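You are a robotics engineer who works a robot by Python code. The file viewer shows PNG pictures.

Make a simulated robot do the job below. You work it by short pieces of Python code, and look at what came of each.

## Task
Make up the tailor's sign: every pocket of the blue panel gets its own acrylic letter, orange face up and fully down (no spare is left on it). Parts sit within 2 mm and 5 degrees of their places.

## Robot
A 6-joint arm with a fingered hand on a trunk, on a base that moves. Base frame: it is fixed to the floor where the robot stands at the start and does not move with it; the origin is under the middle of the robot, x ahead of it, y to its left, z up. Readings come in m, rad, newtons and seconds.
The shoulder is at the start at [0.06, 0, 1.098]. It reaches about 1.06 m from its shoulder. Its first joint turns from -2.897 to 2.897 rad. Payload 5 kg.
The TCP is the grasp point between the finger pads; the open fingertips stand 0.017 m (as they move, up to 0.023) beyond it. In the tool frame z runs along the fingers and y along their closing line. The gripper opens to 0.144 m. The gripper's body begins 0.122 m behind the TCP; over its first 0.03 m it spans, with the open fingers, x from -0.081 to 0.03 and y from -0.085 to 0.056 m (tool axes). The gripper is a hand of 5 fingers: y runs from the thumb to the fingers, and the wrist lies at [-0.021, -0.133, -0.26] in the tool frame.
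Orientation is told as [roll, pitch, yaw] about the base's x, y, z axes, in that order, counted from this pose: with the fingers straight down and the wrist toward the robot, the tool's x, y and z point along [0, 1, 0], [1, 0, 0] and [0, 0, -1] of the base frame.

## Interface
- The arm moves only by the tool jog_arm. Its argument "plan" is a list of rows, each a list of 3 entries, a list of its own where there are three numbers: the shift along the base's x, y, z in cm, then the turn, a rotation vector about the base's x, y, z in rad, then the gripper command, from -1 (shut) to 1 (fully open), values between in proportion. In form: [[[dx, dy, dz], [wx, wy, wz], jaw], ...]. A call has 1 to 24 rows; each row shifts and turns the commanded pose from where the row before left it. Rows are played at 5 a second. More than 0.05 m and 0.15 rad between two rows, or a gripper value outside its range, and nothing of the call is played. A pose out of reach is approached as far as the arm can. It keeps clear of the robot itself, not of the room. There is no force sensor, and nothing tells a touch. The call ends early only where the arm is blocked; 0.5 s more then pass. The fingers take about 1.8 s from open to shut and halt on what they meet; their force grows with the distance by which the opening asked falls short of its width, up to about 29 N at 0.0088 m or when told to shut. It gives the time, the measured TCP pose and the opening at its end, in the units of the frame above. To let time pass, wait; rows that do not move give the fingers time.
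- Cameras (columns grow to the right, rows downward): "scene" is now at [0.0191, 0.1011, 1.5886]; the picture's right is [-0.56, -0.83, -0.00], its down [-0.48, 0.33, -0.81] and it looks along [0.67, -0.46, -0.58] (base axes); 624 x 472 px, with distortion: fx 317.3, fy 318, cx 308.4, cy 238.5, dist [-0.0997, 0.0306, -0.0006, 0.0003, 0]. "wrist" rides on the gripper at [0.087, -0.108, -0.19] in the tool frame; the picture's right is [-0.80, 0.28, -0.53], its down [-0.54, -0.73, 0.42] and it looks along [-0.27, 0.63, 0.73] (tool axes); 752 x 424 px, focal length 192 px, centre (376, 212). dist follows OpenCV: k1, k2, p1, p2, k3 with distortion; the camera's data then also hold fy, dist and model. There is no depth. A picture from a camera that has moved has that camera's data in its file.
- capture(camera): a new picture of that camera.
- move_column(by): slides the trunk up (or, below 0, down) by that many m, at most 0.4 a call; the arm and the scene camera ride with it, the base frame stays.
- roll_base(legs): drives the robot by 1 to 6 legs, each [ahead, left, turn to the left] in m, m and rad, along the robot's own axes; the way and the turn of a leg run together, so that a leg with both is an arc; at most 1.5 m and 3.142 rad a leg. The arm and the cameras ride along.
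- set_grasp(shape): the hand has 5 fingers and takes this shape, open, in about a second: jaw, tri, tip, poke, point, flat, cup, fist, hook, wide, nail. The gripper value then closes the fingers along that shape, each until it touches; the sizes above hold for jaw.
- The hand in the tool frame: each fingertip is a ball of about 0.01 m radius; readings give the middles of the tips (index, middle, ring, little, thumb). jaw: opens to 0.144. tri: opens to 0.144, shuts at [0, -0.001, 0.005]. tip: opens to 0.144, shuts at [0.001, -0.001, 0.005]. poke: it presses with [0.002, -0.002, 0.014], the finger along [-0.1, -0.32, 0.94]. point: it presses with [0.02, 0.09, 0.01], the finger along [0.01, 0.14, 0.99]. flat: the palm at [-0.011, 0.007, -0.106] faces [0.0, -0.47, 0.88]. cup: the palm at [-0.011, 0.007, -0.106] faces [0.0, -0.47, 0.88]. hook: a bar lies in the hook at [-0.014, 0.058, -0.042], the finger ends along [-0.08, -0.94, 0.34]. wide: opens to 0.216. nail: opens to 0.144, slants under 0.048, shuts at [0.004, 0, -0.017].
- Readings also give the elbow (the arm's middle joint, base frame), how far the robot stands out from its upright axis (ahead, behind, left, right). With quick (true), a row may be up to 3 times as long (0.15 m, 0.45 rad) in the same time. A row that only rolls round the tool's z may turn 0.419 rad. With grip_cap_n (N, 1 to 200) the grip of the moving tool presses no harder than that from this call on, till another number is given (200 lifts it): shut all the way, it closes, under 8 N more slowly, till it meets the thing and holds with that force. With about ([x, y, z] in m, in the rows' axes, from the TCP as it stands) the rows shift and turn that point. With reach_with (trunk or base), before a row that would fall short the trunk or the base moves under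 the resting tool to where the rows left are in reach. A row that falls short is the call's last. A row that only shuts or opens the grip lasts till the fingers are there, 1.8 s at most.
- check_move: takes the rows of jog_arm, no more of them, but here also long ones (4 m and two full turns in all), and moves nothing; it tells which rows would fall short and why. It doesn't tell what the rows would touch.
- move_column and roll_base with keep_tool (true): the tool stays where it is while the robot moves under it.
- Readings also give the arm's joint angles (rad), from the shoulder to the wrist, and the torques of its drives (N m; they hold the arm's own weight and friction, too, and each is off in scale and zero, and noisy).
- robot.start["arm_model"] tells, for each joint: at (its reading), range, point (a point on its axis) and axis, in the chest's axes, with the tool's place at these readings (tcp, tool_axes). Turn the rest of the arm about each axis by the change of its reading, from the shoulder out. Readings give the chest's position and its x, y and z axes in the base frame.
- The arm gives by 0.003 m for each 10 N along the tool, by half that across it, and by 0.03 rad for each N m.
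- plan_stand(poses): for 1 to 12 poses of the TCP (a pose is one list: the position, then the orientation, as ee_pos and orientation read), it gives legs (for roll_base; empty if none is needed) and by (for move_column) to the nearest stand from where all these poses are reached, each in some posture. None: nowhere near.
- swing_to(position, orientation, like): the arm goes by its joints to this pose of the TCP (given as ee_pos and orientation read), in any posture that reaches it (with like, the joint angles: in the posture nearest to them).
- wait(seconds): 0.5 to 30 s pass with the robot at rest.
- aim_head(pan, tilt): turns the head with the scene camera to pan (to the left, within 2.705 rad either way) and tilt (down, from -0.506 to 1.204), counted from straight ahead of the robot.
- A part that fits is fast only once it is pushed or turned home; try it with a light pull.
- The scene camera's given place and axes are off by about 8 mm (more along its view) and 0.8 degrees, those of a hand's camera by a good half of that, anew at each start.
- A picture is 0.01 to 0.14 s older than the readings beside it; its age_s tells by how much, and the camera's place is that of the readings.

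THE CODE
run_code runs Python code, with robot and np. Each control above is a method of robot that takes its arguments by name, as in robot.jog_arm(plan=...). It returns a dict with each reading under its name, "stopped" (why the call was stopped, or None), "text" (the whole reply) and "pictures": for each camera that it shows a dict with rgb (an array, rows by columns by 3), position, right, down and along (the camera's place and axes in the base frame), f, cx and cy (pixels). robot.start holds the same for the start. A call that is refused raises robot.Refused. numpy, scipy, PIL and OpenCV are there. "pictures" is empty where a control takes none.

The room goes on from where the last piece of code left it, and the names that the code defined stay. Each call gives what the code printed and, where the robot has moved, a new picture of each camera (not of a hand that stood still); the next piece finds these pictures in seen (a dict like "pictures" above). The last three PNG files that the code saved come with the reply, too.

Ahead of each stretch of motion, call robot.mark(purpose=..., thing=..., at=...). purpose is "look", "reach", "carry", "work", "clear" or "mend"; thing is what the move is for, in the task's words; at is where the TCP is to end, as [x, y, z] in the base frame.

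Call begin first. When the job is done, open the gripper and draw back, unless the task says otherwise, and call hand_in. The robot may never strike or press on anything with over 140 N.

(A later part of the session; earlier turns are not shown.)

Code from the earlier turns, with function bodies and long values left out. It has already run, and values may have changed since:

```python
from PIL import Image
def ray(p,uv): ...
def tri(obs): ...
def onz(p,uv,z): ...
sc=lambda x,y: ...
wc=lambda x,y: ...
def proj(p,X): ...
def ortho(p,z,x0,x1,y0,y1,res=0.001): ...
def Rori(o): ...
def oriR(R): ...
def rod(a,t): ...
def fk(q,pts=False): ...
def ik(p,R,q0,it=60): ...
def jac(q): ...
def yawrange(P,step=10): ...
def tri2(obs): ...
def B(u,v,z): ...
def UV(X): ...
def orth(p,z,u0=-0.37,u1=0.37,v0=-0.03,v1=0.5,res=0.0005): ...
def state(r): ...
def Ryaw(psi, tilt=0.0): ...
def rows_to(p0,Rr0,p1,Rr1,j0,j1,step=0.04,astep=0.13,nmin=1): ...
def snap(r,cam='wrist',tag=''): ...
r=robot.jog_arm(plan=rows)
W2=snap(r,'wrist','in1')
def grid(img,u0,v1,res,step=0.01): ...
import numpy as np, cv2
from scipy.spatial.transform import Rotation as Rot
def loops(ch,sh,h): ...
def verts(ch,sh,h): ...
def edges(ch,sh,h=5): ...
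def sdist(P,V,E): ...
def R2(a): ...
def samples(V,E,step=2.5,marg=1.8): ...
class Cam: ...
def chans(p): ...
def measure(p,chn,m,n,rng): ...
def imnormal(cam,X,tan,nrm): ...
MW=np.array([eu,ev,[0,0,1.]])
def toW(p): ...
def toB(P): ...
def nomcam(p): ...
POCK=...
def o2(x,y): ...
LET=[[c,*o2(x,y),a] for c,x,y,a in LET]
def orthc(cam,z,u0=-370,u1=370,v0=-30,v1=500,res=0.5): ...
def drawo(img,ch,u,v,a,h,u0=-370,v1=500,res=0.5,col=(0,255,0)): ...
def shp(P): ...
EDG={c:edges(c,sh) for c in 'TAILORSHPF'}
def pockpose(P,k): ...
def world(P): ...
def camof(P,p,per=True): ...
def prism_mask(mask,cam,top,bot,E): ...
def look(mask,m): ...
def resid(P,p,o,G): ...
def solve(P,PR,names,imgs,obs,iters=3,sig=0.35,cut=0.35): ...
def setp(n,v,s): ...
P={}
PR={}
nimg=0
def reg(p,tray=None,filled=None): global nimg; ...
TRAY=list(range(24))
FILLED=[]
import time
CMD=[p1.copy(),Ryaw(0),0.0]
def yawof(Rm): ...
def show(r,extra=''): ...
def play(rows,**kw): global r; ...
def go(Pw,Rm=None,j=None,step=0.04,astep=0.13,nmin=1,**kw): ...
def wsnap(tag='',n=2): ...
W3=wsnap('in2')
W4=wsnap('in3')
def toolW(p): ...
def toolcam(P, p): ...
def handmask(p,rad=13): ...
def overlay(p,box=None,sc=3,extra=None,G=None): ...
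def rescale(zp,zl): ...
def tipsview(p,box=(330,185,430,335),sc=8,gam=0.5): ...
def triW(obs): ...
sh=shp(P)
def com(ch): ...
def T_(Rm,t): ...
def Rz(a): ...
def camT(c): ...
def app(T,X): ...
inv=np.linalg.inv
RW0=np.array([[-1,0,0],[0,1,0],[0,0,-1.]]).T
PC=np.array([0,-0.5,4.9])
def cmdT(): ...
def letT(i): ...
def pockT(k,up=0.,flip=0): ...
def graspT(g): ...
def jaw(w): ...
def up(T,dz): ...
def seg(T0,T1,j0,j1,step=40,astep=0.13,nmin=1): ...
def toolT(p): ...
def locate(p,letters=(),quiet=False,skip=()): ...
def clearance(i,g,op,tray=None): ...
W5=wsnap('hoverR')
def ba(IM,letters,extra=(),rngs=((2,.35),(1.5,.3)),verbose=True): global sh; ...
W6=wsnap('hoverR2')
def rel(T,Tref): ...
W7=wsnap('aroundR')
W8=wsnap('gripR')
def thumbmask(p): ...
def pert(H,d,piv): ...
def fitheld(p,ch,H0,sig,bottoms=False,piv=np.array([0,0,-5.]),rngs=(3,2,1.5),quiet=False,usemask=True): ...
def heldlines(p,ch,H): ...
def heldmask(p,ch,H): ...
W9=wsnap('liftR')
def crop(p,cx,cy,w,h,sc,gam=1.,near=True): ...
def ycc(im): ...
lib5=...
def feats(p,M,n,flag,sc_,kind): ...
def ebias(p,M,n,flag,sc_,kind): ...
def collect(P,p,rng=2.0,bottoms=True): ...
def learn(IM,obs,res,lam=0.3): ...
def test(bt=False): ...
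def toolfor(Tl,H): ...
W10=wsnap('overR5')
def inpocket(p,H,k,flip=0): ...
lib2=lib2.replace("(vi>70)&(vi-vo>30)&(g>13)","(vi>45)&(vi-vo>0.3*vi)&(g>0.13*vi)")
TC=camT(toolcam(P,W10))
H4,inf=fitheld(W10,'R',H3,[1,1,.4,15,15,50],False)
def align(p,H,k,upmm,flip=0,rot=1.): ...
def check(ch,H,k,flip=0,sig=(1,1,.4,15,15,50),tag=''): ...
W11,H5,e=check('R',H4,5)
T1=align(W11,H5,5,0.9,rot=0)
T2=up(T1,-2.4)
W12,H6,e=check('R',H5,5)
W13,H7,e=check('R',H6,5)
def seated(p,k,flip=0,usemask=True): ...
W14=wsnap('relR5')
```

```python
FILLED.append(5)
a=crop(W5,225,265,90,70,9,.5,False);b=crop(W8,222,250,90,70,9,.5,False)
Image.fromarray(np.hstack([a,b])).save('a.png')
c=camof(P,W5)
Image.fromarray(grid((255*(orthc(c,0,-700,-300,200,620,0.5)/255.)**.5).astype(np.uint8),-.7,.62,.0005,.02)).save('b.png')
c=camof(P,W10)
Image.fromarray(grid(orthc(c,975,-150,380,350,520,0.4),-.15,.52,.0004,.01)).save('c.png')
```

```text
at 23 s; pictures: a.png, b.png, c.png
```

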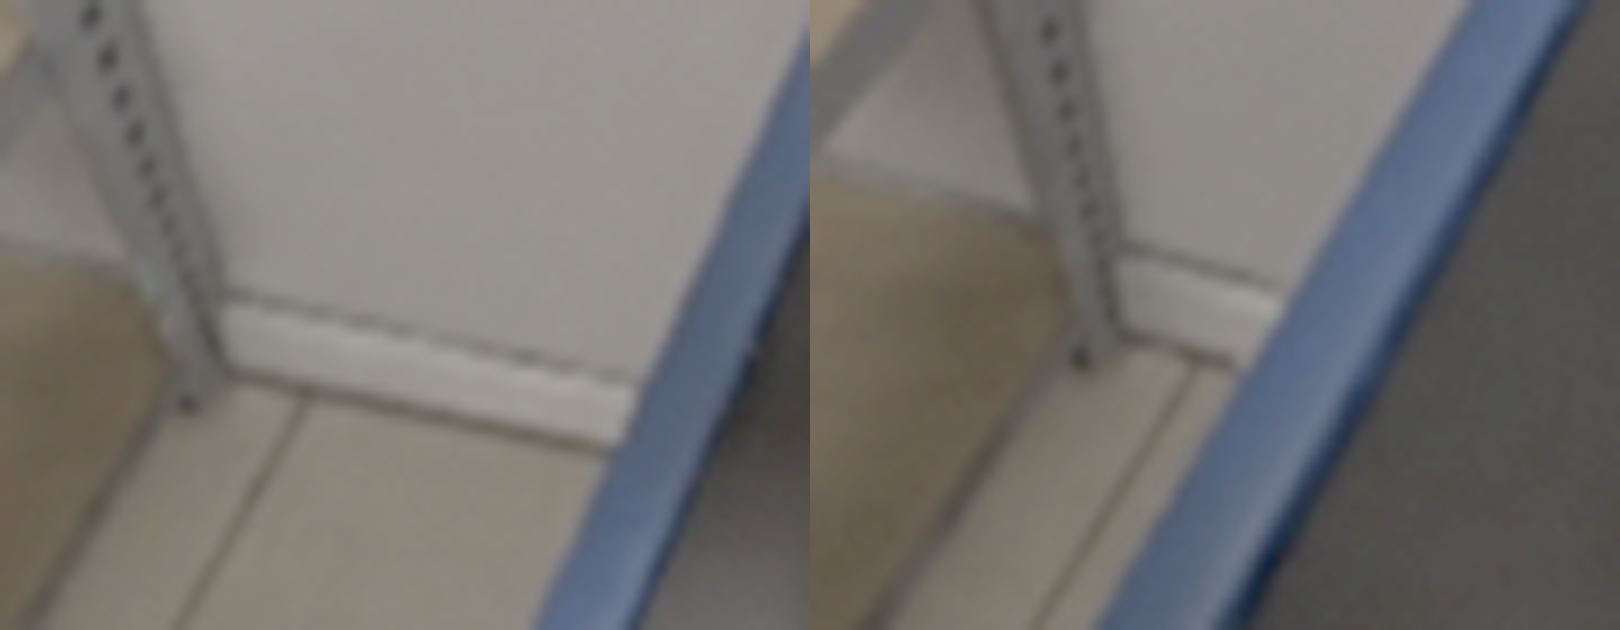

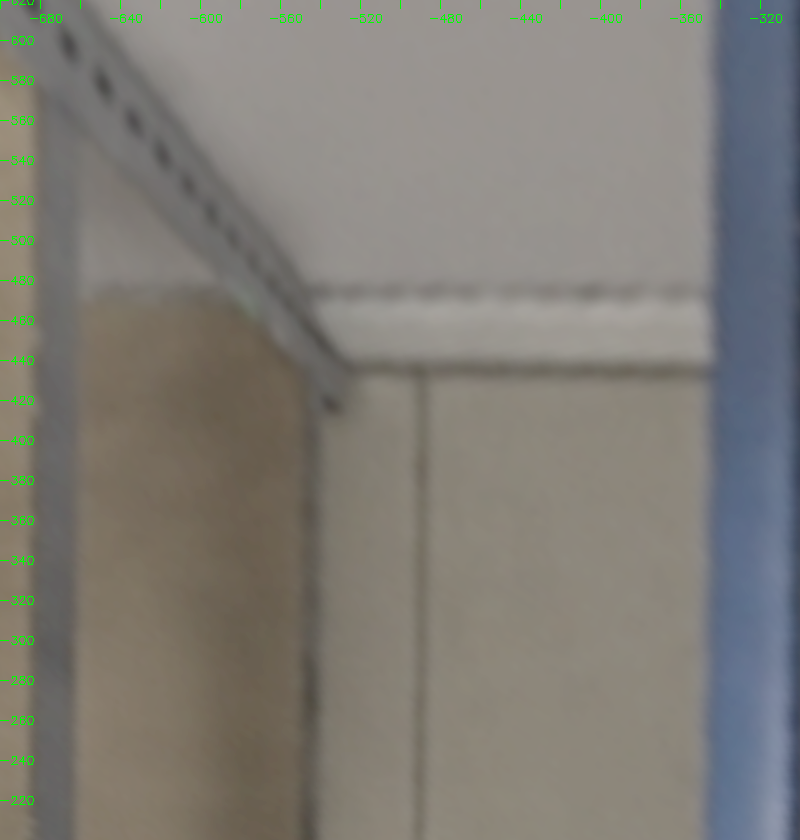

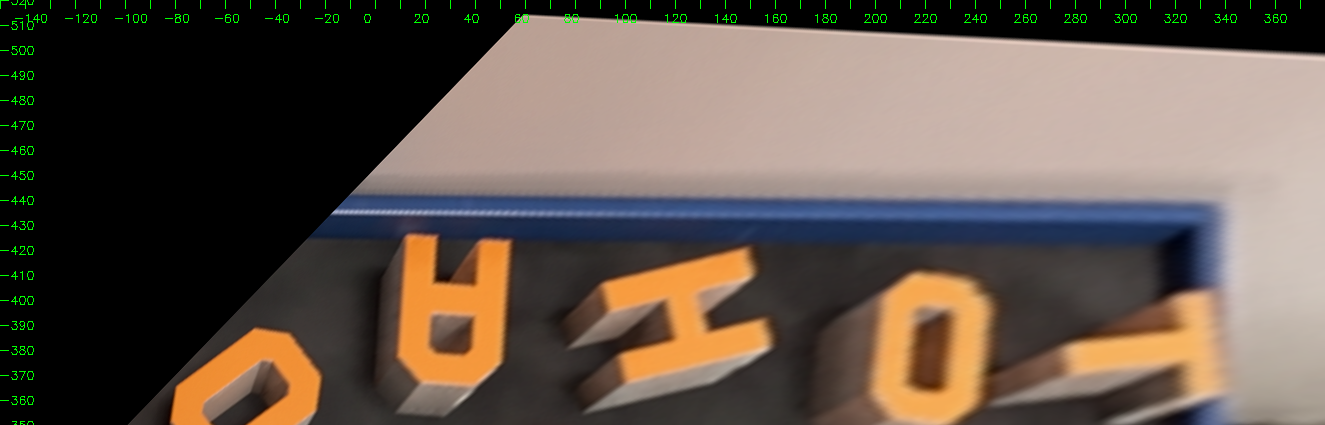

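```python
lib6=r'''
CH_P=np.array(r['chest position']);CH_R=np.array(r['chest axes']).T
def toC(T): return CH_R.T@(toB(T[:3,3])-CH_P),CH_R.T@MW.T@T[:3,:3]
def interp(T0,T1,s):
    rv=Rot.from_matrix(T1[:3,:3]@T0[:3,:3].T).as_rotvec()
    return T_(Rot.from_rotvec(s*rv).as_matrix()@T0[:3,:3],T0[:3,3]*(1-s)+s*T1[:3,3])
def yawT(T): y=T[:3,1];return np.degrees(np.arctan2(-y[0],y[1]))
def interpy(T0,T1,s,y0=None,y1=None):
    """yaw and lean blended apart, the yaw passing through the front"""
    y0=yawT(T0);y1=yawT(T1);A=Rz(-y0)@T0[:3,:3];Bm=Rz(-y1)@T1[:3,:3];rv=Rot.from_matrix(Bm@A.T).as_rotvec()
    return T_(Rz(y0+s*(y1-y0))@Rot.from_rotvec(s*rv).as_matrix()@A,T0[:3,3]*(1-s)+s*T1[:3,3])
THOME=T_(RW0,[0,200,1020.]);QHOME=ik(*toC(THOME),np.array([0.1,0,0,2.03,0,0.57,-0.3]))[0]
def iksol(T,n=8):
    q=QHOME.copy()
    for s_ in np.linspace(0,1,n)[1:]: q,e=ik(*toC(interpy(THOME,T,s_)),q,20)
    return q,e
def hand(op):
    return np.array([(20,45,-105,13),(-10,46,-105,13),(-38,44,-105,13),(-66,40,-105,16),(20,42,-135,14),(-66,40,-135,16),(-14,42,-62,12),(-40,38,-66,12),(-66,28,-72,14),
        (8,op/2+27,-55,11),(3,op/2+19,-25,10),(10,-op/2-28,-40,15),(15,-55,-80,20),(87,-108,-190,34),(-21,-133,-260,52),(-21,-60,-190,50)],float)
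def room(T,op):
    Hh=hand(op);X=app(T,Hh[:,:3])
    return (450-X[:,1]-Hh[:,3]).min(),(X[:,0]-Hh[:,3]+535).min(),(X[:,2]-Hh[:,3]).min()-T[2,3]
RI,RT=8.5,10.5
def fing(T,w,op,obst,edges_=True):
    out=[]
    for sgn,rad in ((1,RI),(-1,RT)):
        q=app(T,PC+sgn*np.outer(np.linspace(w/2+rad,op/2+rad,2),[0,1,0]))[:,:2];best=(99,'')
        for nm,c,qq in obst:
            if np.linalg.norm(qq[:2]-q[1])>75: continue
            d=sdist(q,VL_[c]@R2(qq[2]).T+qq[:2],EDG[c]).min()-rad
            if d<best[0]: best=(round(float(d),1),nm)
        if edges_:
            d=min(326-np.abs(q[:,0]).max(),431-q[:,1].max())-rad+1
            if d<best[0]: best=(round(float(d),1),'rim')
            d=np.hypot(np.maximum(np.abs(q[:,0]-13)-276,0),np.maximum(q[:,1]-(181-0.0065*q[:,0]),0)).min()-rad
            if d<best[0]: best=(round(float(d),1),'panel')
        out.append(best)
    return out
VL_={c:verts(c,sh,5.6) for c in EDG}
def trayobs(i,tray): return [('%s%d'%(LET[k][0],k),LET[k][0],P['L%d'%k]) for k in tray if k!=i]
def panobs(filled): return [('p%d'%k,POCK[k][0],pockpose(P,k)) for k in filled]
'''
open('lib6.py','w').write(lib6);exec(lib6)
def G_(x,y,psi,w,**k): return dict(x=x,y=y,psi=psi,w=w,**k)
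GR={'O':[G_(0,0,0,56),G_(0,0,180,56),G_(0,0,90,39.2),G_(0,0,-90,39.2)],'S':[G_(0,0,0,56),G_(0,0,180,56)],
    'I':[G_(0,0,0,56),G_(0,0,180,56),G_(0,0,90,11.2),G_(0,0,-90,11.2)],'H':[G_(0,0,90,39.2),G_(0,0,-90,39.2)],'A':[G_(0,0,90,39.2),G_(0,0,-90,39.2)],
    'R':[G_(0,1.5,90,39.2),G_(0,1.5,-90,39.2)],'P':[G_(0,9,90,39.2),G_(0,9,-90,39.2),G_(-14,0,0,56),G_(5,11.2,0,33.6)],
    'T':[G_(0,0,0,56),G_(0,2,90,11.2),G_(0,2,-90,11.2)],'L':[G_(-12.4,0,0,56),G_(-12.4,-2,90,11.2),G_(-12.4,-2,-90,11.2)],
    'F':[G_(-12.4,0,0,56),G_(-2.7,0,90,30.5),G_(-2.7,0,-90,30.5)]}
t0=time.time()
for i in TRAY:
    c=LET[i][0]
    for g in GR[c]:
        T=letT(i)@graspT(g);y=yawT(T)
        if abs(y)>125: continue
        f=fing(T,g['w'],g['w']+10,trayobs(i,TRAY));res_=[]
        for tl in (0,-12,12,-22,22):
            T=letT(i)@graspT(dict(g,tilt=tl));rm=room(T,g['w']+10)
            if rm[0]<8 or rm[1]<15: continue
            q,e=iksol(up(T,25))
            if e<1e-3: res_.append((tl,round(rm[0]),round(q[3],2),round(q[6],2)))
            if len(res_)>=2: break
        print('%s%d'%(c,i),(g['x'],g['y'],g['psi'],g['w']),'yaw %.0f'%y,f,[tuple(float(v) for v in x) for x in res_])
print(time.time()-t0)
```

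```text
I0 (0, 0, 0, 56) yaw 93 [(9.6, 'rim'), (-5.8, 'S1')] [(-22.0, 21.0, 1.2, -2.25)]
I0 (0, 0, 180, 56) yaw -87 [(-1.8, 'S1'), (5.6, 'rim')] [(22.0, 30.0, 0.87, 1.79)]
I0 (0, 0, -90, 11.2) yaw 3 [(20.1, 'rim'), (21.9, 'L8')] [(0.0, 14.0, 1.4, 0.48), (-12.0, 15.0, 1.31, 0.56)]
S1 (0, 0, 0, 56) yaw 88 [(3.6, 'I0'), (-0.7, 'T2')] [(-12.0, 18.0, 1.15, -2.17), (-22.0, 35.0, 1.39, -2.3)]
S1 (0, 0, 180, 56) yaw -92 [(3.1, 'T2'), (0.7, 'I0')] [(22.0, 36.0, 1.11, 1.91)]
T2 (0, 2, 90, 11.2) yaw -95 [(15.6, 'O3'), (12.7, 'S1')] [(22.0, 24.0, 1.2, 1.93)]
T2 (0, 2, -90, 11.2) yaw 85 [(16.7, 'S1'), (11.9, 'O3')] [(-12.0, 11.0, 1.17, -2.28), (-22.0, 28.0, 1.4, -2.42)]
O3 (0, 0, 0, 56) yaw -54 [(16.8, 'A4'), (3.3, 'P10')] [(0.0, 41.0, 1.43, 1.2), (-12.0, 19.0, 1.18, 0.92)]
O3 (0, 0, 90, 39.2) yaw 36 [(27.6, 'T2'), (8.6, 'I11')] [(0.0, 11.0, 1.51, -1.36), (-12.0, 26.0, 1.65, -1.26)]
A4 (0, 0, 90, 39.2) yaw -94 [(18.2, 'H5'), (18.3, 'O3')] [(22.0, 12.0, 1.38, 1.93)]
A4 (0, 0, -90, 39.2) yaw 86 [(21.8, 'O3'), (14.3, 'H5')] [(-22.0, 14.0, 1.22, -2.58)]
H5 (0, 0, -90, 39.2) yaw 14 [(4.9, 'rim'), (20.4, 'R13')] [(-22.0, 8.0, 1.61, -0.46)]
O6 (0, 0, 0, 56) yaw -7 [(8.5, 'rim'), (-5.7, 'L14')] [(22.0, 9.0, 1.33, -0.98)]
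O6 (0, 0, 90, 39.2) yaw 83 [(20.7, 'H5'), (8.6, 'T7')] [(-12.0, 11.0, 0.5, -2.64), (-22.0, 27.0, 0.95, -2.74)]
O6 (0, 0, -90, 39.2) yaw -97 [(12.6, 'T7'), (16.8, 'H5')] [(22.0, 20.0, 1.45, 1.87)]
T7 (0, 0, 0, 56) yaw -84 [(-12.1, 'rim'), (8.8, 'O6')] [(12.0, 10.0, 1.3, 1.37), (22.0, 47.0, 1.5, 1.66)]
T7 (0, 2, 90, 11.2) yaw 6 [(28.6, 'rim'), (9.9, 'R15')] [(0.0, 21.0, 1.24, -1.23), (-12.0, 25.0, 1.39, -1.11)]
L8 (-12.4, -2, 90, 11.2) yaw -92 [(61.6, 'rim'), (24.6, 'rim')] [(12.0, 61.0, 0.88, 1.61), (22.0, 98.0, 1.13, 1.95)]
L8 (-12.4, -2, -90, 11.2) yaw 88 [(28.6, 'rim'), (61.6, 'rim')] [(0.0, 62.0, 1.16, -2.02), (-12.0, 81.0, 1.43, -2.12)]
P10 (0, 9, 90, 39.2) yaw 89 [(28.9, 'S1'), (13.4, 'O3')] [(0.0, 56.0, 1.15, -2.26), (-12.0, 76.0, 1.42, -2.36)]
P10 (0, 9, -90, 39.2) yaw -91 [(16.6, 'O3'), (26.3, 'S1')] [(0.0, 15.0, 1.07, 1.39), (12.0, 58.0, 1.34, 1.77)]
P10 (-14, 0, 0, 56) yaw -1 [(-3.2, 'T2'), (-7.2, 'I18')] [(0.0, 78.0, 1.81, 0.4), (-12.0, 77.0, 1.76, 0.61)]
P10 (5, 11.2, 0, 33.6) yaw -1 [(-4.4, 'T2'), (7.9, 'I18')] [(0.0, 79.0, 1.8, 0.34), (-12.0, 78.0, 1.75, 0.59)]
I11 (0, 0, 0, 56) yaw 90 [(17.7, 'P19'), (21.0, 'L12')] [(0.0, 66.0, 1.13, -2.43), (-12.0, 86.0, 1.4, -2.53)]
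I11 (0, 0, 180, 56) yaw -90 [(24.1, 'L12'), (16.5, 'P19')] [(0.0, 28.0, 1.3, 1.44), (12.0, 71.0, 1.54, 1.78)]
I11 (0, 0, -90, 11.2) yaw 0 [(14.0, 'O3'), (1.1, 'P19')] [(0.0, 97.0, 1.9, -0.1), (-12.0, 97.0, 1.89, 0.47)]
L12 (-12.4, -2, 90, 11.2) yaw -88 [(14.7, 'R13'), (31.8, 'I11')] [(0.0, 18.0, 1.34, 1.4), (12.0, 60.0, 1.59, 1.74)]
L12 (-12.4, -2, -90, 11.2) yaw 92 [(35.7, 'I11'), (11.0, 'R13')] [(0.0, 54.0, 0.86, -2.63), (-12.0, 73.0, 1.19, -2.71)]
R13 (0, 1.5, -90, 39.2) yaw 29 [(30.2, 'H5'), (25.4, 'F21')] [(0.0, 74.0, 1.63, -1.61), (-12.0, 86.0, 1.79, -1.6)]
L14 (-12.4, 0, 0, 56) yaw 4 [(-1.4, 'O6'), (2.6, 'O22')] [(0.0, 82.0, 1.68, -1.11), (-12.0, 83.0, 1.77, -0.82)]
L14 (-12.4, -2, 90, 11.2) yaw 94 [(6.8, 'R13'), (26.6, 'R15')] [(-12.0, 92.0, 0.91, -2.96)]
L14 (-12.4, -2, -90, 11.2) yaw -86 [(30.6, 'R15'), (2.8, 'R13')] [(0.0, 41.0, 1.47, 1.35), (12.0, 84.0, 1.69, 1.67)]
R15 (0, 1.5, 90, 39.2) yaw -106 [(10.2, 'rim'), (24.8, 'L14')] [(12.0, 34.0, 1.39, 1.64), (22.0, 70.0, 1.59, 1.95)]
R15 (0, 1.5, -90, 39.2) yaw 74 [(27.2, 'L14'), (6.3, 'rim')] [(0.0, 54.0, 0.21, -2.62), (-12.0, 76.0, 0.94, -2.64)]
S16 (0, 0, 0, 56) yaw -5 [(-1.8, 'L8'), (8.8, 'panel')] [(0.0, 153.0, 1.85, 0.97), (-12.0, 151.0, 1.73, 0.89)]
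O17 (0, 0, 0, 56) yaw 89 [(33.7, 'panel'), (14.1, 'P19')] [(0.0, 144.0, 1.55, -2.29), (-12.0, 163.0, 1.77, -2.41)]
O17 (0, 0, 180, 56) yaw -91 [(17.7, 'P19'), (31.8, 'panel')] [(0.0, 104.0, 1.46, 1.59), (-12.0, 65.0, 1.22, 1.24)]
O17 (0, 0, -90, 39.2) yaw -1 [(-11.0, 'I18'), (-3.6, 'panel')] [(0.0, 165.0, 2.07, 0.53), (-12.0, 165.0, 2.02, 0.75)]
I18 (0, 0, 0, 56) yaw 94 [(2.8, 'O17'), (-16.0, 'P19')] [(0.0, 108.0, 1.35, -2.4), (-12.0, 131.0, 1.59, -2.51)]
I18 (0, 0, 180, 56) yaw -86 [(-12.2, 'P19'), (0.6, 'O17')] [(0.0, 80.0, 1.42, 1.51), (-12.0, 41.0, 1.16, 1.16)]
I18 (0, 0, -90, 11.2) yaw 4 [(11.8, 'P10'), (-8.5, 'O17')] [(0.0, 139.0, 2.02, 0.14), (-12.0, 141.0, 2.0, 0.63)]
P19 (0, 9, -90, 39.2) yaw -2 [(-2.8, 'I11'), (28.2, 'I18')] [(0.0, 132.0, 2.01, 0.12), (-12.0, 131.0, 1.99, 0.56)]
P19 (-14, 0, 0, 56) yaw 88 [(1.4, 'I18'), (-2.8, 'F20')] [(0.0, 124.0, 1.44, -2.42), (-12.0, 144.0, 1.67, -2.54)]
P19 (5, 11.2, 0, 33.6) yaw 88 [(-10.7, 'I18'), (16.6, 'F20')] [(0.0, 105.0, 1.37, -2.4), (-12.0, 124.0, 1.6, -2.52)]
F20 (-12.4, 0, 0, 56) yaw -110 [(12.5, 'F21'), (2.3, 'P19')] [(0.0, 51.0, 1.4, 1.58), (-12.0, 15.0, 1.15, 1.21)]
F20 (-2.7, 0, 90, 30.5) yaw -20 [(18.3, 'L12'), (15.7, 'panel')] [(0.0, 156.0, 2.08, 0.66), (-12.0, 148.0, 2.02, 0.82)]
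F21 (-12.4, 0, 0, 56) yaw 80 [(15.0, 'F20'), (-0.5, 'O22')] [(0.0, 154.0, 1.45, -2.57), (-12.0, 176.0, 1.67, -2.69)]
F21 (-2.7, 0, -90, 30.5) yaw -10 [(16.8, 'R13'), (-3.2, 'panel')] [(0.0, 175.0, 2.09, -0.44), (-12.0, 172.0, 2.1, 0.27)]
O22 (0, 0, 0, 56) yaw 78 [(13.2, 'F21'), (19.8, 'F23')] [(0.0, 138.0, 1.25, -2.61), (-12.0, 159.0, 1.49, -2.72)]
O22 (0, 0, 180, 56) yaw -102 [(22.2, 'F23'), (9.2, 'F21')] [(0.0, 83.0, 1.59, 1.49), (-12.0, 46.0, 1.35, 1.17)]
O22 (0, 0, -90, 39.2) yaw -12 [(7.0, 'L14'), (-0.8, 'panel')] [(0.0, 165.0, 1.99, -0.62), (-12.0, 162.0, 2.02, 0.04)]
F23 (-12.4, 0, 0, 56) yaw -86 [(2.6, 'rim'), (7.4, 'O22')] [(0.0, 86.0, 1.58, 1.29), (-12.0, 48.0, 1.35, 1.02)]
F23 (-2.7, 0, 90, 30.5) yaw 4 [(1.8, 'R15'), (19.8, 'panel')] [(0.0, 154.0, 1.74, -1.38), (-12.0, 155.0, 1.86, -1.24)]
5.923349380493164
at 23 s; pictures: none, as the robot has not moved
```

```python
if len(LET)==24: LET+=[[c,0,0,0] for c,_,_ in POCK]
lib2=lib2.replace("z=P['zL'][0];d=P['th'][0]","z=P['zL'][0] if k<44 else P['zS'][0];d=P['th'][0] if k<44 else P['th'][0]-P['dep'][0]").replace("            if bottoms:\n","            if bottoms and k<44:\n").replace("'zL','dep'","'zL','zS','dep'")
exec(lib2);collect0=collect;exec(lib5.replace("EB={}",""));open('lib2.py','w').write(lib2)
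setp('zS',P['zP'][0]-P['dep'][0]+P['th'][0],1.0)
for k in range(20): setp('L%d'%(24+k),pockpose(P,k),[.6,.6,.8])
for i in TRAY: PR['L%d'%i]=(P['L%d'%i].copy(),np.array([10,10,10.]))
def reg(p,tray=None,filled=None):
    global nimg
    nimg+=1;p['id']='i%d'%nimg;setp(p['id'],np.zeros(6),[.8,.8,.8,3,3,3])
    p['filled']=list(FILLED);p['tray']=list(TRAY)+[24+k for k in FILLED];return p
PC=np.array([-0.3,0,4.7])
PLAN=[(4,1,G_(0,0.8,90,39.2,tilt=24),0),(8,3,G_(-12.4,-2,-90,11.2),0),(2,0,G_(0,2,90,11.2,tilt=22),0),(11,2,G_(0,0,0,56),0),
      (5,7,G_(0,0,-90,39.2,tilt=-20,lev=-5),0),(3,4,G_(0,0,0,56),0),(19,9,G_(0,9,-90,39.2),0),(22,8,G_(0,0,180,56),180),(1,6,G_(0,0,0,56,tilt=-15),0),
      (15,19,G_(0,1.5,-90,39.2,tilt=-12),0),(6,17,G_(0,0,-90,39.2,tilt=22),0),(17,18,G_(0,0,180,56),180),(14,16,G_(-12.4,0,0,56),0),(13,12,G_(0,1.5,-90,39.2),0),
      (20,15,G_(-12.4,0,0,56),0),(16,13,G_(0,0,0,56),0),(7,14,G_(0,2,90,11.2),0),(18,11,G_(0,0,0,56),0),(21,10,G_(-12.4,0,0,56),0)]
def path(T0,T1,op,nmax=22):
    """poses from T0 to T1; the shift leads or lags the turn so as to stay off the wall"""
    best=None
    ang=sum(np.linalg.norm(Rot.from_matrix(interpy(T0,T1,b)[:3,:3]@interpy(T0,T1,a)[:3,:3].T).as_rotvec()) for a,b in zip(np.linspace(0,1,9),np.linspace(0,1,9)[1:]))
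    dist=np.linalg.norm(T1[:3,3]-T0[:3,3])
    for f,k in ((lambda s:s,1),(lambda s:s*(1.5-.5*s),1.5),(lambda s:s*(.5+.5*s),1.5),(lambda s:1-(1-s)**2,2),(lambda s:s*s,2),(lambda s:1-(1-s)**3,3),(lambda s:s**3,3)):
        n=max(1,int(np.ceil(ang/0.148)),int(np.ceil(dist*k/46)));Ts=[]
        for s_ in np.linspace(0,1,n+1)[1:]:
            T=interpy(T0,T1,s_);T[:3,3]=T0[:3,3]+f(s_)*(T1[:3,3]-T0[:3,3]);Ts.append(T)
        m=min(room(T,op)[0] for T in Ts)
        if best is None or m>best[0]+1: best=(m,Ts)
        if m>=min(15,room(T0,op)[0]-1,room(T1,op)[0]-1): return Ts,m
    return best[1],best[0]
def jointpath(Ts,q):
    mx=0;emax=0;q6=9;q7=0
    for T in Ts:
        q2,e=ik(*toC(T),q,25);mx=max(mx,np.abs(q2-q).max());emax=max(emax,e);q=q2;q6=min(q6,abs(q[5]));q7=max(q7,abs(q[6]))
    return q,'dq %.2f e %.3f q6 %.2f q7 %.2f'%(mx,emax,q6,q7)
tray=list(TRAY);filled=list(FILLED);T=up(cmdT(),24);q=np.array(r['joint angles'])
for i,k,g,flip in PLAN:
    op=g['w']+10;Tg=letT(i)@graspT(g);Tq=pockT(k,-3.5,flip)@graspT(g)
    Ts,m1=path(T,up(Tg,28),op);n1=len(Ts);q,a=jointpath(Ts+[Tg,up(Tg,34)],q)
    Ts,m2=path(up(Tg,34),up(Tq,24),g['w']);q,b=jointpath(Ts+[Tq,up(Tq,24)],q);T=up(Tq,24)
    print('%s%d>%d'%(LET[i][0],i,k),'yaw %.0f>%.0f'%(yawT(Tg),yawT(Tq)),'pick',fing(Tg,g['w'],op,trayobs(i,tray)),'place',fing(Tq,g['w'],g['w']+8,panobs(filled),False),'wall %.0f %.0f %.0f'%(m1,room(Tg,op)[0],m2),'low %.0f'%room(Tg,op)[2],n1,len(Ts),'|',a,'|',b)
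    tray.remove(i);filled.append(k)
```

```text
A4>1 yaw -94>90 pick [(18.4, 'H5'), (17.8, 'O3')] place [(99, ''), (99, '')] wall 20 20 48 low 16 6 22 | dq 0.10 e 0.000 q6 1.29 q7 2.05 | dq 0.74 e 0.000 q6 0.20 q7 2.16
L8>3 yaw 88>-90 pick [(28.6, 'rim'), (61.6, 'rim')] place [(99, ''), (14.1, 'p1')] wall 62 62 66 low 17 5 21 | dq 0.08 e 0.000 q6 1.38 q7 2.12 | dq 0.51 e 0.000 q6 0.37 q7 1.89
T2>0 yaw -95>90 pick [(15.6, 'O3'), (12.7, 'S1')] place [(39.1, 'p1'), (3.0, 'p1')] wall 24 24 52 low 16 6 22 | dq 0.12 e 0.000 q6 1.61 q7 1.98 | dq 0.94 e 0.000 q6 0.19 q7 2.11
I11>2 yaw 90>-0 pick [(17.7, 'P19'), (21.0, 'L12')] place [(12.8, 'p3'), (11.7, 'p3')] wall 67 67 77 low 17 6 11 | dq 0.09 e 0.000 q6 1.72 q7 2.44 | dq 0.58 e 0.000 q6 0.41 q7 2.28
H5>7 yaw 14>-90 pick [(5.0, 'rim'), (20.5, 'R13')] place [(99, ''), (99, '')] wall 14 14 33 low 14 8 13 | dq 0.16 e 0.000 q6 0.26 q7 0.58 | dq 0.51 e 0.000 q6 0.36 q7 1.20
O3>4 yaw -54>-0 pick [(44.1, 'rim'), (3.3, 'P10')] place [(26.1, 'p5'), (24.6, 'p5')] wall 41 41 70 low 17 7 7 | dq 0.09 e 0.000 q6 1.17 q7 1.25 | dq 0.41 e 0.000 q6 0.33 q7 1.17
P19>9 yaw -2>-90 pick [(27.3, 'I18'), (28.2, 'I18')] place [(99, ''), (42.0, 'p7')] wall 132 132 147 low 17 3 11 | dq 0.12 e 0.000 q6 0.32 q7 0.18 | dq 0.29 e 0.000 q6 0.45 q7 1.49
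O22>8 yaw -102>-0 pick [(22.2, 'F23'), (9.2, 'F21')] place [(26.0, 'p9'), (24.6, 'p9')] wall 83 83 103 low 17 3 13 | dq 0.13 e 0.000 q6 1.33 q7 1.54 | dq 0.47 e 0.000 q6 0.40 q7 1.44
S1>6 yaw 88>-0 pick [(3.6, 'I0'), (26.4, 'P10')] place [(26.1, 'p7'), (24.6, 'p7')] wall 23 23 42 low 15 11 11 | dq 0.17 e 0.000 q6 0.67 q7 2.23 | dq 0.35 e 0.000 q6 0.31 q7 2.11
R15>19 yaw 74>-90 pick [(27.2, 'L14'), (6.3, 'rim')] place [(99, ''), (99, '')] wall 76 76 88 low 16 9 20 | dq 0.72 e 0.000 q6 0.35 q7 2.65 | dq 0.50 e 0.000 q6 0.37 q7 2.51
O6>17 yaw -97>-90 pick [(12.6, 'T7'), (43.2, 'rim')] place [(46.1, 'p19'), (99, '')] wall 19 19 61 low 16 7 8 | dq 0.10 e 0.000 q6 1.12 q7 1.93 | dq 0.18 e 0.002 q6 0.96 q7 2.15
O17>18 yaw -91>-0 pick [(21.3, 'I18'), (31.8, 'panel')] place [(3.1, 'p8'), (24.7, 'p19')] wall 103 103 136 low 17 7 11 | dq 0.21 e 0.000 q6 1.15 q7 2.03 | dq 0.74 e 0.000 q6 0.44 q7 1.56
L14>16 yaw 4>-0 pick [(82.8, 'rim'), (65.8, 'panel')] place [(3.1, 'p6'), (99, '')] wall 82 82 128 low 17 6 6 | dq 0.14 e 0.000 q6 0.62 q7 1.39 | dq 0.17 e 0.000 q6 0.49 q7 1.10
R13>12 yaw 29>-90 pick [(34.2, 'L12'), (25.4, 'F21')] place [(99, ''), (99, '')] wall 74 74 97 low 17 6 15 | dq 0.19 e 0.000 q6 0.58 q7 1.65 | dq 0.56 e 0.000 q6 0.40 q7 1.86
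F20>15 yaw -110>-0 pick [(12.5, 'F21'), (66.6, 'panel')] place [(3.1, 'p5'), (99, '')] wall 50 50 78 low 17 6 13 | dq 0.14 e 0.000 q6 1.82 q7 1.77 | dq 0.51 e 0.007 q6 0.42 q7 1.56
S16>13 yaw -5>-0 pick [(43.1, 'rim'), (8.8, 'panel')] place [(3.1, 'p3'), (24.6, 'p12')] wall 153 153 187 low 17 8 6 | dq 0.38 e 0.000 q6 0.44 q7 1.06 | dq 0.20 e 0.000 q6 0.45 q7 0.95
T7>14 yaw 6>90 pick [(28.6, 'rim'), (22.9, 'rim')] place [(8.1, 'p13'), (30.9, 'p15')] wall 22 22 45 low 17 11 10 | dq 0.32 e 0.000 q6 0.40 q7 1.26 | dq 0.22 e 0.000 q6 0.93 q7 2.62
I18>11 yaw 94>-0 pick [(11.0, 'P10'), (46.4, 'P10')] place [(3.1, 'p1'), (11.7, 'p12')] wall 109 109 125 low 17 5 12 | dq 0.18 e 0.000 q6 1.56 q7 2.55 | dq 0.57 e 0.000 q6 0.42 q7 2.26
F21>10 yaw 80>-0 pick [(25.4, 'panel'), (10.7, 'panel')] place [(4.2, 'p0'), (35.1, 'p11')] wall 155 155 167 low 17 10 10 | dq 0.72 e 0.000 q6 0.43 q7 2.58 | dq 0.76 e 0.000 q6 0.42 q7 2.40
at 23 s; pictures: none, as the robot has not moved
```

```python
def dry(verbose=False):
    tray=list(TRAY);filled=list(FILLED);T=up(cmdT(),24);q=np.array(r['joint angles']);q=ik(*toC(T),q)[0];out=[]
    for i,k,g,flip in PLAN:
        if k in FILLED: continue
        op=g['w']+10;Tg=letT(i)@graspT(g);Tq=pockT(k,-3.5,flip)@graspT(g)
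        Ts,m1=path(T,up(Tg,28),op);q,a=jointpath(Ts+[Tg,up(Tg,34)],q);q4=q[3]
        Ts,m2=path(up(Tg,34),up(Tq,24),g['w']);q,b=jointpath(Ts+[Tq,up(Tq,24)],q);T=up(Tq,24)
        print('%s%d>%d'%(LET[i][0],i,k),a,'q4 %.2f'%q4,'|',b,'q4 %.2f'%q[3])
z0=CH_P[2]
for dz in (-0.08,):
    CH_P[2]=z0+dz;print(dz);dry()
CH_P[2]=z0
```

```text
-0.08
A4>1 dq 0.10 e 0.000 q6 1.42 q7 1.87 q4 1.30 | dq 0.45 e 0.000 q6 0.43 q7 2.15 q4 1.40
L8>3 dq 0.09 e 0.000 q6 1.54 q7 2.10 q4 1.00 | dq 0.36 e 0.000 q6 0.59 q7 1.82 q4 1.67
T2>0 dq 0.13 e 0.000 q6 1.76 q7 1.80 q4 1.07 | dq 0.50 e 0.000 q6 0.41 q7 2.07 q4 1.41
I11>2 dq 0.10 e 0.000 q6 1.90 q7 2.42 q4 0.95 | dq 0.41 e 0.000 q6 0.65 q7 2.25 q4 2.17
H5>7 dq 0.14 e 0.000 q6 0.46 q7 0.63 q4 1.52 | dq 0.36 e 0.000 q6 0.56 q7 0.99 q4 1.60
O3>4 dq 0.09 e 0.000 q6 1.33 q7 1.07 q4 1.29 | dq 0.31 e 0.000 q6 0.59 q7 0.97 q4 2.21
P19>9 dq 0.12 e 0.000 q6 0.55 q7 0.03 q4 1.88 | dq 0.22 e 0.000 q6 0.66 q7 1.28 q4 1.82
O22>8 dq 0.13 e 0.000 q6 1.50 q7 1.36 q4 1.45 | dq 0.35 e 0.000 q6 0.64 q7 1.25 q4 2.04
S1>6 dq 0.18 e 0.000 q6 0.86 q7 2.15 q4 1.07 | dq 0.24 e 0.000 q6 0.56 q7 2.02 q4 2.21
R15>19 dq 0.48 e 0.000 q6 0.60 q7 2.62 q4 0.73 | dq 0.35 e 0.000 q6 0.60 q7 2.46 q4 1.92
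O6>17 dq 0.10 e 0.000 q6 1.25 q7 1.74 q4 1.32 | dq 0.18 e 0.000 q6 1.14 q7 1.83 q4 2.40
O17>18 dq 0.22 e 0.000 q6 1.33 q7 1.77 q4 1.31 | dq 0.54 e 0.000 q6 0.69 q7 1.37 q4 2.21
L14>16 dq 0.14 e 0.000 q6 0.79 q7 1.23 q4 1.55 | dq 0.17 e 0.000 q6 0.74 q7 0.99 q4 2.36
R13>12 dq 0.18 e 0.000 q6 0.80 q7 1.53 q4 1.50 | dq 0.41 e 0.000 q6 0.64 q7 1.65 q4 1.82
F20>15 dq 0.14 e 0.000 q6 2.04 q7 1.56 q4 1.25 | dq 0.38 e 0.000 q6 0.69 q7 1.36 q4 2.39
S16>13 dq 0.28 e 0.000 q6 0.70 q7 0.81 q4 1.72 | dq 0.16 e 0.000 q6 0.71 q7 0.71 q4 2.37
T7>14 dq 0.23 e 0.000 q6 0.65 q7 1.17 q4 1.09 | dq 0.21 e 0.000 q6 1.10 q7 2.57 q4 1.96
I18>11 dq 0.19 e 0.000 q6 1.75 q7 2.50 q4 1.20 | dq 0.40 e 0.000 q6 0.68 q7 2.22 q4 2.29
F21>10 dq 0.53 e 0.000 q6 0.69 q7 2.56 q4 1.31 | dq 0.56 e 0.000 q6 0.68 q7 2.36 q4 2.22
at 23 s; pictures: none, as the robot has not moved
```

```python
lib7=r'''
def rowsof(Ts,js):
    rows=[];T0=cmdT()
    for T,j in zip(Ts,js):
        d=toB(T[:3,3])-toB(T0[:3,3]);w=MW.T@Rot.from_matrix(T[:3,:3]@T0[:3,:3].T).as_rotvec()
        n=max(1,int(np.ceil(np.linalg.norm(d)/0.0499)),int(np.ceil(np.linalg.norm(w)/0.1499)))
        rows+=[[(d*100/n).tolist(),(w/n).tolist(),float(j)]]*n;T0=T
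    return rows
def feasible(rows):
    t=robot.check_move(plan=rows[:24])['text']
    if not t.startswith('every row is in reach'): print(t);raise RuntimeError('reach')
def letterfit(o,res,i):
    q=o['k']==20+i;return int(q.sum()),(float(np.median(np.abs(res[q]))) if q.any() else 9)
def audit(p,o,res):
    """letters that should show well but do not fit the model"""
    bad=[]
    for i in p['tray']:
        n,m=letterfit(o,res,i)
        if n>=15 and m>0.3: bad.append((i,n,round(m,2)))
    if bad: print('  off the model:',bad)
def approach(i,g,op,lift=True):
    c=LET[i][0];Tg=letT(i)@graspT(g);Th=up(Tg,28);T0=cmdT();Ts=[];js=[]
    robot.mark(purpose='reach',thing='letter '+c,at=toB(Tg[:3,3]).tolist())
    if lift: T0=up(T0,1017-T0[2,3]);Ts=[interp(cmdT(),T0,.45),T0];js=[CMD[2]]*2
    Tp,m=path(T0,Th,op);assert m>8,m
    n=len(Tp);Ts+=Tp;js+=[CMD[2]+(jaw(op)-CMD[2])*min(1,(k+1)/max(1,.5*n)) for k in range(n)]
    rows=rowsof(Ts,js);feasible(rows);play(rows)
    return survey(i)
def survey(i):
    p=wsnap('hover%d'%i);q0=P['L%d'%i].copy();PR['L%d'%i]=(q0.copy(),np.array([1.5,1.5,2.]))
    p['mask']=np.maximum(thumbmask(p),handmask(p,11))
    o,res=locate(p,[i],quiet=True);n,m=letterfit(o,res,i);audit(p,o,res)
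    print('  letter',LET[i][0],i,P['L%d'%i].round(1),'moved',(P['L%d'%i]-q0).round(2),'n',n,'med %.2f'%m,'| all n',len(res),'med %.2f'%np.median(np.abs(res)),'| tool-cmd',*rel(toolT(p),cmdT()))
    ok=n>=18 and m<0.22 and np.abs(P['L%d'%i]-q0).max()<2.0
    return p,ok
def grip(p,i,g,cap=10,shift=0.):
    c=LET[i][0];Tg=letT(i)@graspT(g);ft=np.array(r['fingertips'])*1000
    Tg[:3,3]+=Tg[:3,1]*shift
    err=toolT(p)[:3,3]-cmdT()[:3,3];Tc=Tg.copy();Tc[:3,3]-=err*[.8,.8,.5]
    play(rowsof([up(Tc,14),up(Tc,4),Tc],[CMD[2]]*3))
    p1=wsnap('around%d'%i);p1['mask']=np.maximum(thumbmask(p1),handmask(p1,11));locate(p1,quiet=True)
    H=inv(camT(camof(P,p1)))@letT(i);H,inf=fitheld(p1,c,H,[1.5,1.5,.05,1,1,30],quiet=True);ft=np.array(r['fingertips'])*1000
    print('  around: letter shift',inf['d'][[0,1,5]].round(1),'n',inf['n'],'med %.2f'%inf['med'],'tips',app(inv(H)@inv(TC),ft[[0,4]]).round(1).tolist())
    assert inf['n']>20 and inf['med']<0.25 and np.abs(inf['d'][:2]).max()<2.5
    play([[[0,0,0],[0,0,0],-1]],grip_cap_n=cap)
    TRAY.remove(i);p2=wsnap('grip%d'%i);heldmask(p2,c,H);locate(p2,quiet=True)
    H0=inv(camT(camof(P,p2)))@camT(camof(P,p1))@H
    Ha=seek(p2,c,H0);Hb,inf=fitheld(p2,c,Ha,[1,1,.3,12,12,30],quiet=True);ft=np.array(r['fingertips'])*1000
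    print('  gripped: moved',*rel(inv(H0)@Ha,np.eye(4)),'free',inf['d'].round(1),'n',inf['n'],'med %.2f'%inf['med'],'tips',app(inv(Hb)@inv(TC),ft[[0,4]]).round(1).tolist())
    assert abs(r['finger_gap']*1000-g['w'])<5,'gap'
    return p2,Hb
def seek(p,c,H0,sig=(3,3,.1,2,2,60)):
    best=None
    for dx,dy in ((0,0),(2.5,0),(-2.5,0),(0,2.5),(0,-2.5)):
        H,inf=fitheld(p,c,pert(H0,[dx,dy,0,0,0,0],np.zeros(3)),sig,quiet=True,rngs=(3,3,2,1.5));sc=inf['n']/(0.1+inf['med'])
        if best is None or sc>best[0]*1.05: best=(sc,H)
    return best[1]
def lift(i,k,H,flip=0):
    c=LET[i][0];robot.mark(purpose='carry',thing='letter '+c,at=toB(toolfor(pockT(k,-3.5,flip),H)[:3,3]).tolist())
    T=cmdT();play(rowsof([up(T,8),up(T,20),up(T,34)],[-1]*3))
    p=wsnap('lift%d'%i);heldmask(p,c,H);locate(p,quiet=True);Hn,inf=fitheld(p,c,H,[1.2,1.2,.5,20,20,50],quiet=True)
    print('  lifted: in hand',inf['d'].round(1),'sd',inf['sd'].round(1),'n',inf['n'],'med %.2f'%inf['med'])
    return p,Hn,inf
def carry(i,k,H,flip=0,h=3.5,w=40):
    c=LET[i][0];Tq=toolfor(pockT(k,h,flip),H);Tq[2,3]-=0.5;Tt=toolfor(pockT(k,20,flip),H)
    Ts,m=path(cmdT(),Tt,w);assert m>8,m
    Ts+=[interp(Tt,Tq,.6),Tq];rows=rowsof(Ts,[-1]*len(Ts));feasible(rows);play(rows)
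    return check(c,H,k,flip)
def insert(i,k,p,H,e,flip=0,tol=0.33):
    c=LET[i][0]
    for it in range(5):
        big=np.abs(e[1][:2]).max()>12 or abs(e[1][2])>7
        if np.abs(e[0][:2]).max()<0.75 and abs(e[1][2])<9 and np.abs(e[1][:2]).max()<22 and (it>0 or np.abs(e[0][:2]).max()<tol): break
        play(rowsof([align(p,H,k,1.7,flip,rot=1. if big else 0.)],[-1]));p,H,e=check(c,H,k,flip)
    else: return p,H,e,False
    T1=align(p,H,k,min(1.0,e[0][2]),flip,rot=0.);T2=up(T1,-(min(1.0,e[0][2])+2.9))
    play(rowsof([T1,T2],[-1]*2));p,H2,e=check(c,H,k,flip);dH=rel(inv(H)@H2,np.eye(4))
    ok=e[0][2]<-1.7 and np.abs(e[0][:2]).max()<0.9 and np.abs(e[1][:2]).max()<30
    return p,H2,e,ok
def release(i,k,w,flip=0,extra=8):
    c=LET[i][0];robot.mark(purpose='clear',thing='letter '+c,at=toB(up(cmdT(),22)[:3,3]).tolist())
    play([[[0,0,0],[0,0,0],jaw(w+extra)]]);p=wsnap('rel%d'%k);inf=seated(p,k,flip)
    d=inf['d'];ok=abs(d[2])<1.3 and np.abs(d[3:5]).max()<25 and inf['n']>20
    if ok:
        FILLED.append(k);s_=-1 if flip else 1;q=pockpose(P,k);setp('L%d'%(24+k),q+[s_*d[0]*.7,s_*d[1]*.7,np.degrees(d[5]/1e3)*.7],[.5,.5,.6])
    return p,ok
def pic(ps,Hs=None,c=None,name='a.png'):
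    Image.fromarray(np.hstack([crop(p,372,252,100,120,int(min(8,15/len(ps))),.55,False) for p in ps])).save(name)
'''
open('lib7.py','w').write(lib7);exec(lib7)
T=cmdT();play(rowsof([up(T,12),up(T,28)],[CMD[2]]*2))
robot.mark(purpose='reach',thing='letter A',at=toB((letT(4)@graspT(PLAN[0][2]))[:3,3]).tolist())
r=robot.move_column(by=-0.08,keep_tool=True);show(r);print(r['text'])
CH_P=np.array(r['chest position']);QHOME=ik(*toC(THOME),QHOME)[0]
```

```text
t 23.6 tcp [   7.4  135.9 1021.2] yaw -92.4 err mm [-1.1 -0.5  1.4] mrad [4. 3. 4.] gap 49.8 idx [ 0.6 33.9  4.4] thb [  0.3 -34.5   4.2] stop None 
t 25.5 tcp [   7.6  136.4 1021.3] yaw -92.4 err mm [-0.9 -0.1  1.5] mrad [4. 3. 4.] gap 49.8 idx [ 0.6 33.9  4.4] thb [  0.3 -34.5   4.2] stop None 
t: 25.5
ee_pos: [0.7175, -0.3558, 1.0213]
orientation: [-0.005, -0.025, -1.876]
finger_gap: 0.0498
shape: tip
fingertips: [[0.0006, 0.0339, 0.0044], [-0.012, -0.0041, -0.0674], [-0.0349, -0.0098, -0.0789], [-0.0503, -0.0106, -0.0881], [0.0003, -0.0345, 0.0042]]
joint angles: [-0.278, 0.096, 0.0, 1.785, -1.211, 1.84, 1.424]
joint torques: [-0.18, -29.99, 0.54, -15.29, -3.08, -0.36, 0.28]
elbow: [0.3345, -0.2214, 1.366]
trunk travel left (down, up): [-0.427, 0.163]
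robot x, y, heading: [0.2084, -0.2066, -0.265]
stands out: [0.644, 0.319, 0.319, 0.319]
chest position: [0.2083, -0.2066, 1.0177]
chest axes: [[0.9649, -0.2627, -0.0007], [0.2627, 0.9649, -0.0006], [0.0009, 0.0004, 1.0]]
head pan, tilt: [-0.201, 0.799]
at 26 s; pictures: scene, wrist
```

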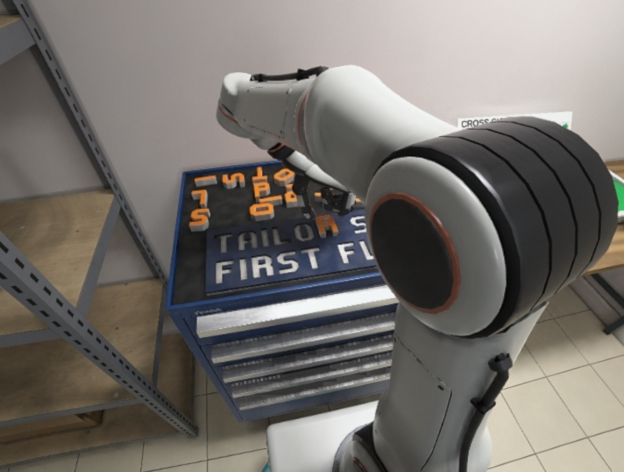

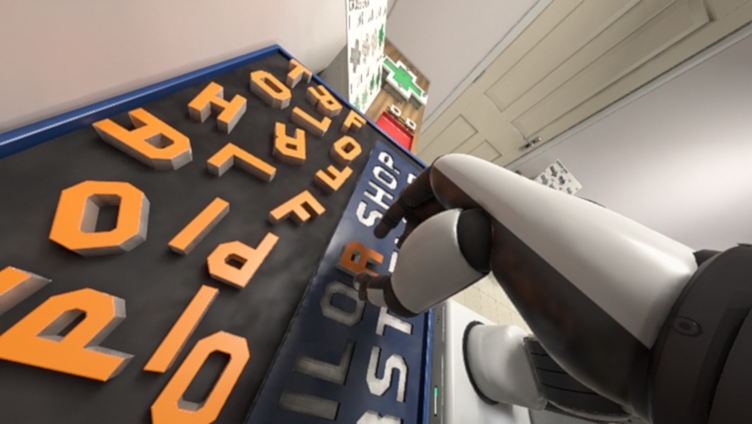

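```python
W15=wsnap('aftercol');W15['mask']=np.maximum(thumbmask(W15),handmask(W15,11));o,res=locate(W15,[24+5]);audit(W15,o,res)
i,k,g,flip=PLAN[0]
p,ok=approach(i,g,g['w']+11,lift=False);print(ok)
Image.fromarray(overlay(p,(150,100,560,424),3)).save('a.png')
```

```text
loc i15 n 395 1211 med 0.075 [ 0.26 -0.9   0.22  0.19  0.28 -2.04] [(29, array([ 10.14, 134.6 ,  -0.24]))]
t 27.2 tcp [  23.7  385.  1010.6] yaw -93.9 err mm [-0.9 -0.9 -1. ] mrad [-9.  4.  1.] gap 52.4 idx [-0.4 34.5  5.6] thb [  0.  -37.    4.1] stop None 
  letter A 4 [ 25.1 388.3 175.9] moved [ 0.15  0.05 -0.15] n 49 med 0.06 | all n 476 med 0.09 | tool-cmd [-0.56  0.26 -0.67] [-10.9   3.5   4.8]
True
at 27 s; pictures: scene, wrist, a.png
```

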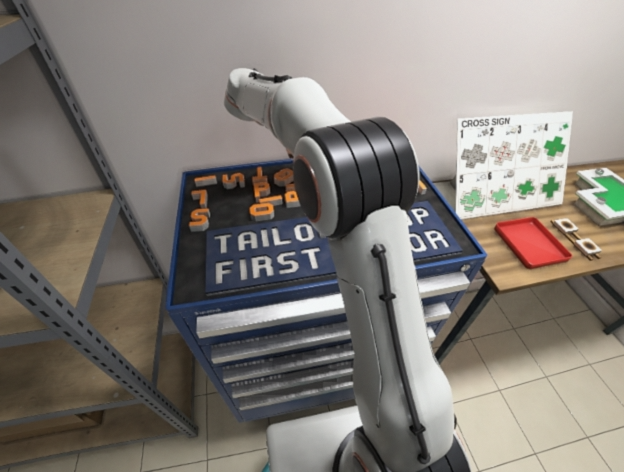

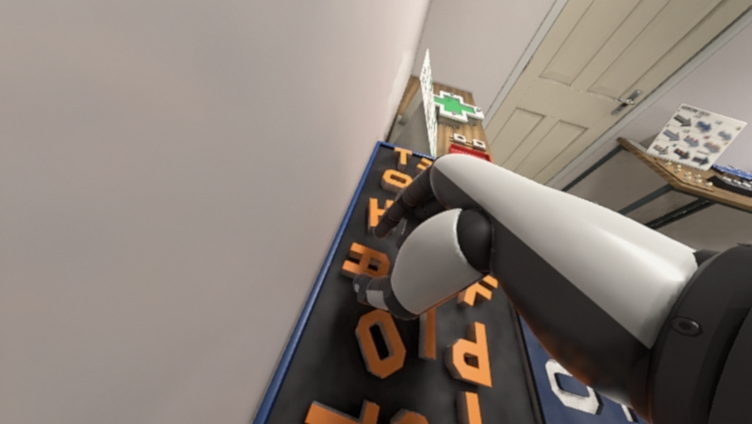

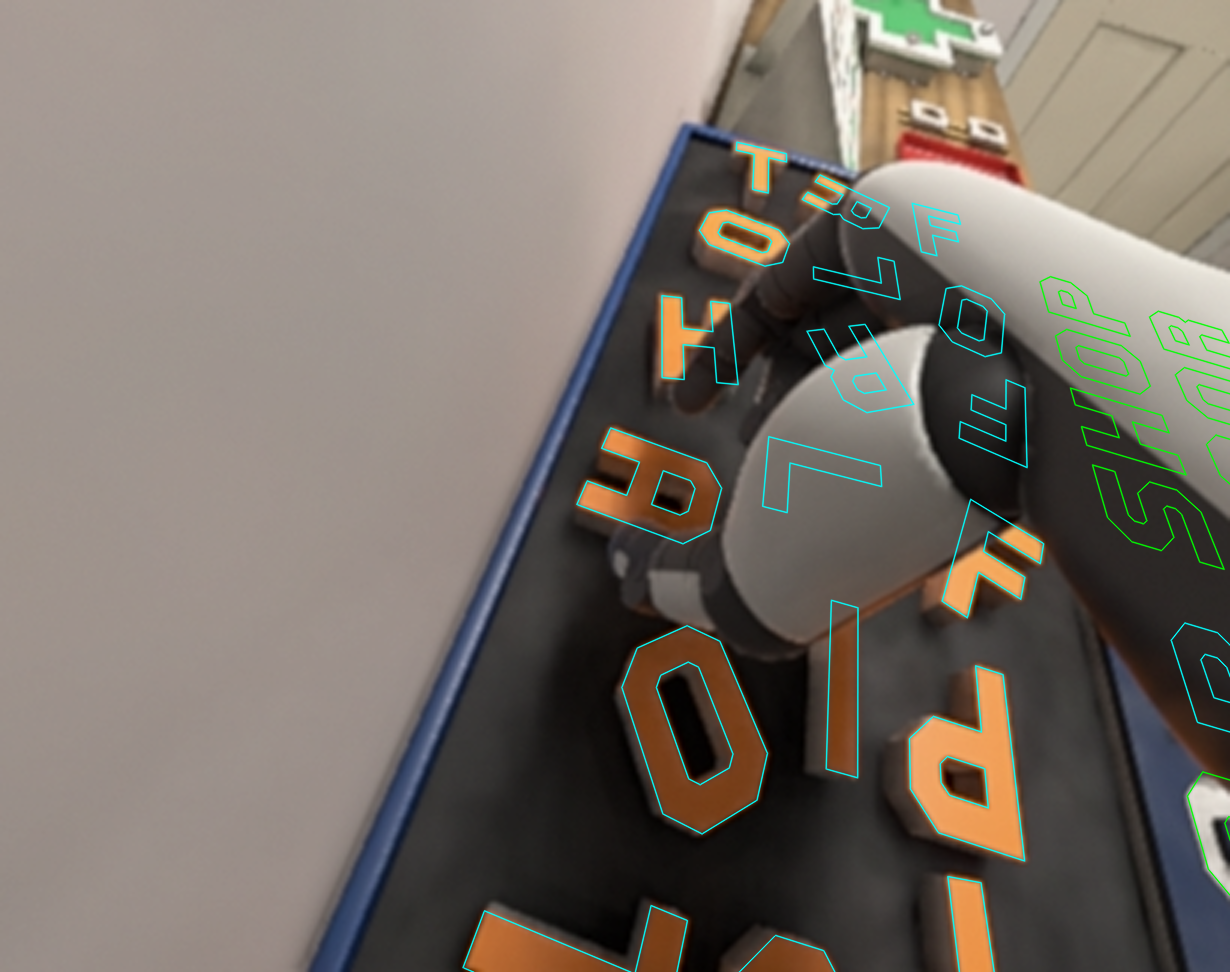

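```python
W16=p
for p_ in (W15,W16): p_['mask']=np.maximum(thumbmask(p_),handmask(p_,13))
IM=[W2,W3,W4,W5,W6,W7,W9,W10,W15,W16]
for j in list(range(24)): PR['L%d'%j]=(P['L%d'%j].copy(),np.array([10,10,10.]))
PR['L29']=(P['L29'].copy(),np.array([3,3,3.]));PR['zS']=(P['zS'].copy(),np.array([5.]))
obs,res=ba(IM,list(range(24))+[29],extra=['zS'],rngs=((1.5,.25),),verbose=False);learn(IM,obs,res)
obs,res=ba(IM,list(range(24))+[29],extra=['zS'],rngs=((1.5,.25),))
TC=camT(toolcam(P,W16));print(TC[:3,3],P['L29']-pockpose(P,5),P['zS']-(P['zP']-P['dep']+P['th']))
print(rel(toolT(W16),cmdT()))
Image.fromarray(np.hstack([tipsview(W15,(330,185,430,335),8,0.5),tipsview(W16,(330,185,430,335),8,0.5)])).save('a.png')
```

```text
P 5285 mad before 0.116 after 0.064
C 7674 mad before 0.206 after 0.057
B 1629 mad before 0.143 after 0.058
[(2743, 0.052), (2536, 0.055), (1869, 0.062), (866, 0.069), (941, 0.065), (801, 0.068), (898, 0.068), (1626, 0.061), (1789, 0.06), (515, 0.076)]
dw [ 1.   -1.39  2.42 -6.82  4.38  1.75] [0.6  0.53 0.9  0.74 0.72 0.84]
fw [0.003] [0.]
bw [ 0. -0.  0. -0.  0.] [0.01 0.01 0.01 0.01 0.01]
rowv [134.62  54.62] [0.23 0.24]
pyaw [-0.39] [0.05]
zP [977.03] [1.19]
dep [6.06] [0.04]
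sh [13.96 22.38  6.16 12.4   6.95 -4.48] [0.01 0.02 0.03 0.03 0.09 0.05]
hP [6.29] [0.01]
hL [5.6] [0.01]
zL [983.59] [1.19]
th [19.48] [0.08]
zS [990.75] [1.6]
i1 [ 0.46 -0.39 -0.29 -0.7  -1.74  0.05] [0.3  0.28 0.25 0.65 0.68 0.61]
i3 [-0.41 -0.44 -0.19 -1.81 -1.67  0.52] [0.21 0.21 0.18 0.64 0.67 0.6 ]
i4 [ 0.4   0.16 -0.05 -1.41 -0.31  0.87] [0.19 0.2  0.16 0.7  0.68 0.61]
i5 [0.31 0.15 0.72 0.72 2.31 0.53] [0.22 0.24 0.2  0.8  0.73 0.66]
i6 [-0.46  0.65 -0.51  0.53  0.84 -0.4 ] [0.21 0.21 0.18 0.76 0.76 0.64]
i7 [-0.   -0.11  0.16  0.8   0.26  0.42] [0.22 0.21 0.18 0.74 0.8  0.64]
i9 [-0.19 -0.2  -0.24  1.6  -0.15  0.38] [0.21 0.22 0.18 0.76 0.75 0.64]
i10 [-0.1   0.53  0.05 -1.29  0.65 -0.5 ] [0.25 0.24 0.21 0.67 0.73 0.61]
i15 [ 0.22 -0.53 -0.01  0.61  0.11 -1.2 ] [0.25 0.24 0.21 0.68 0.74 0.62]
i16 [-0.23  0.17  0.41  0.34  0.09 -0.52] [0.36 0.31 0.23 0.97 0.89 0.74]
[  86.514  -105.5907 -189.5568] [-0.4735  0.2187  0.1952] [0.291]
(array([-0.79, -0.23, -0.65]), array([-9.8,  4.4,  4.5]))
at 27 s; pictures: a.png
```

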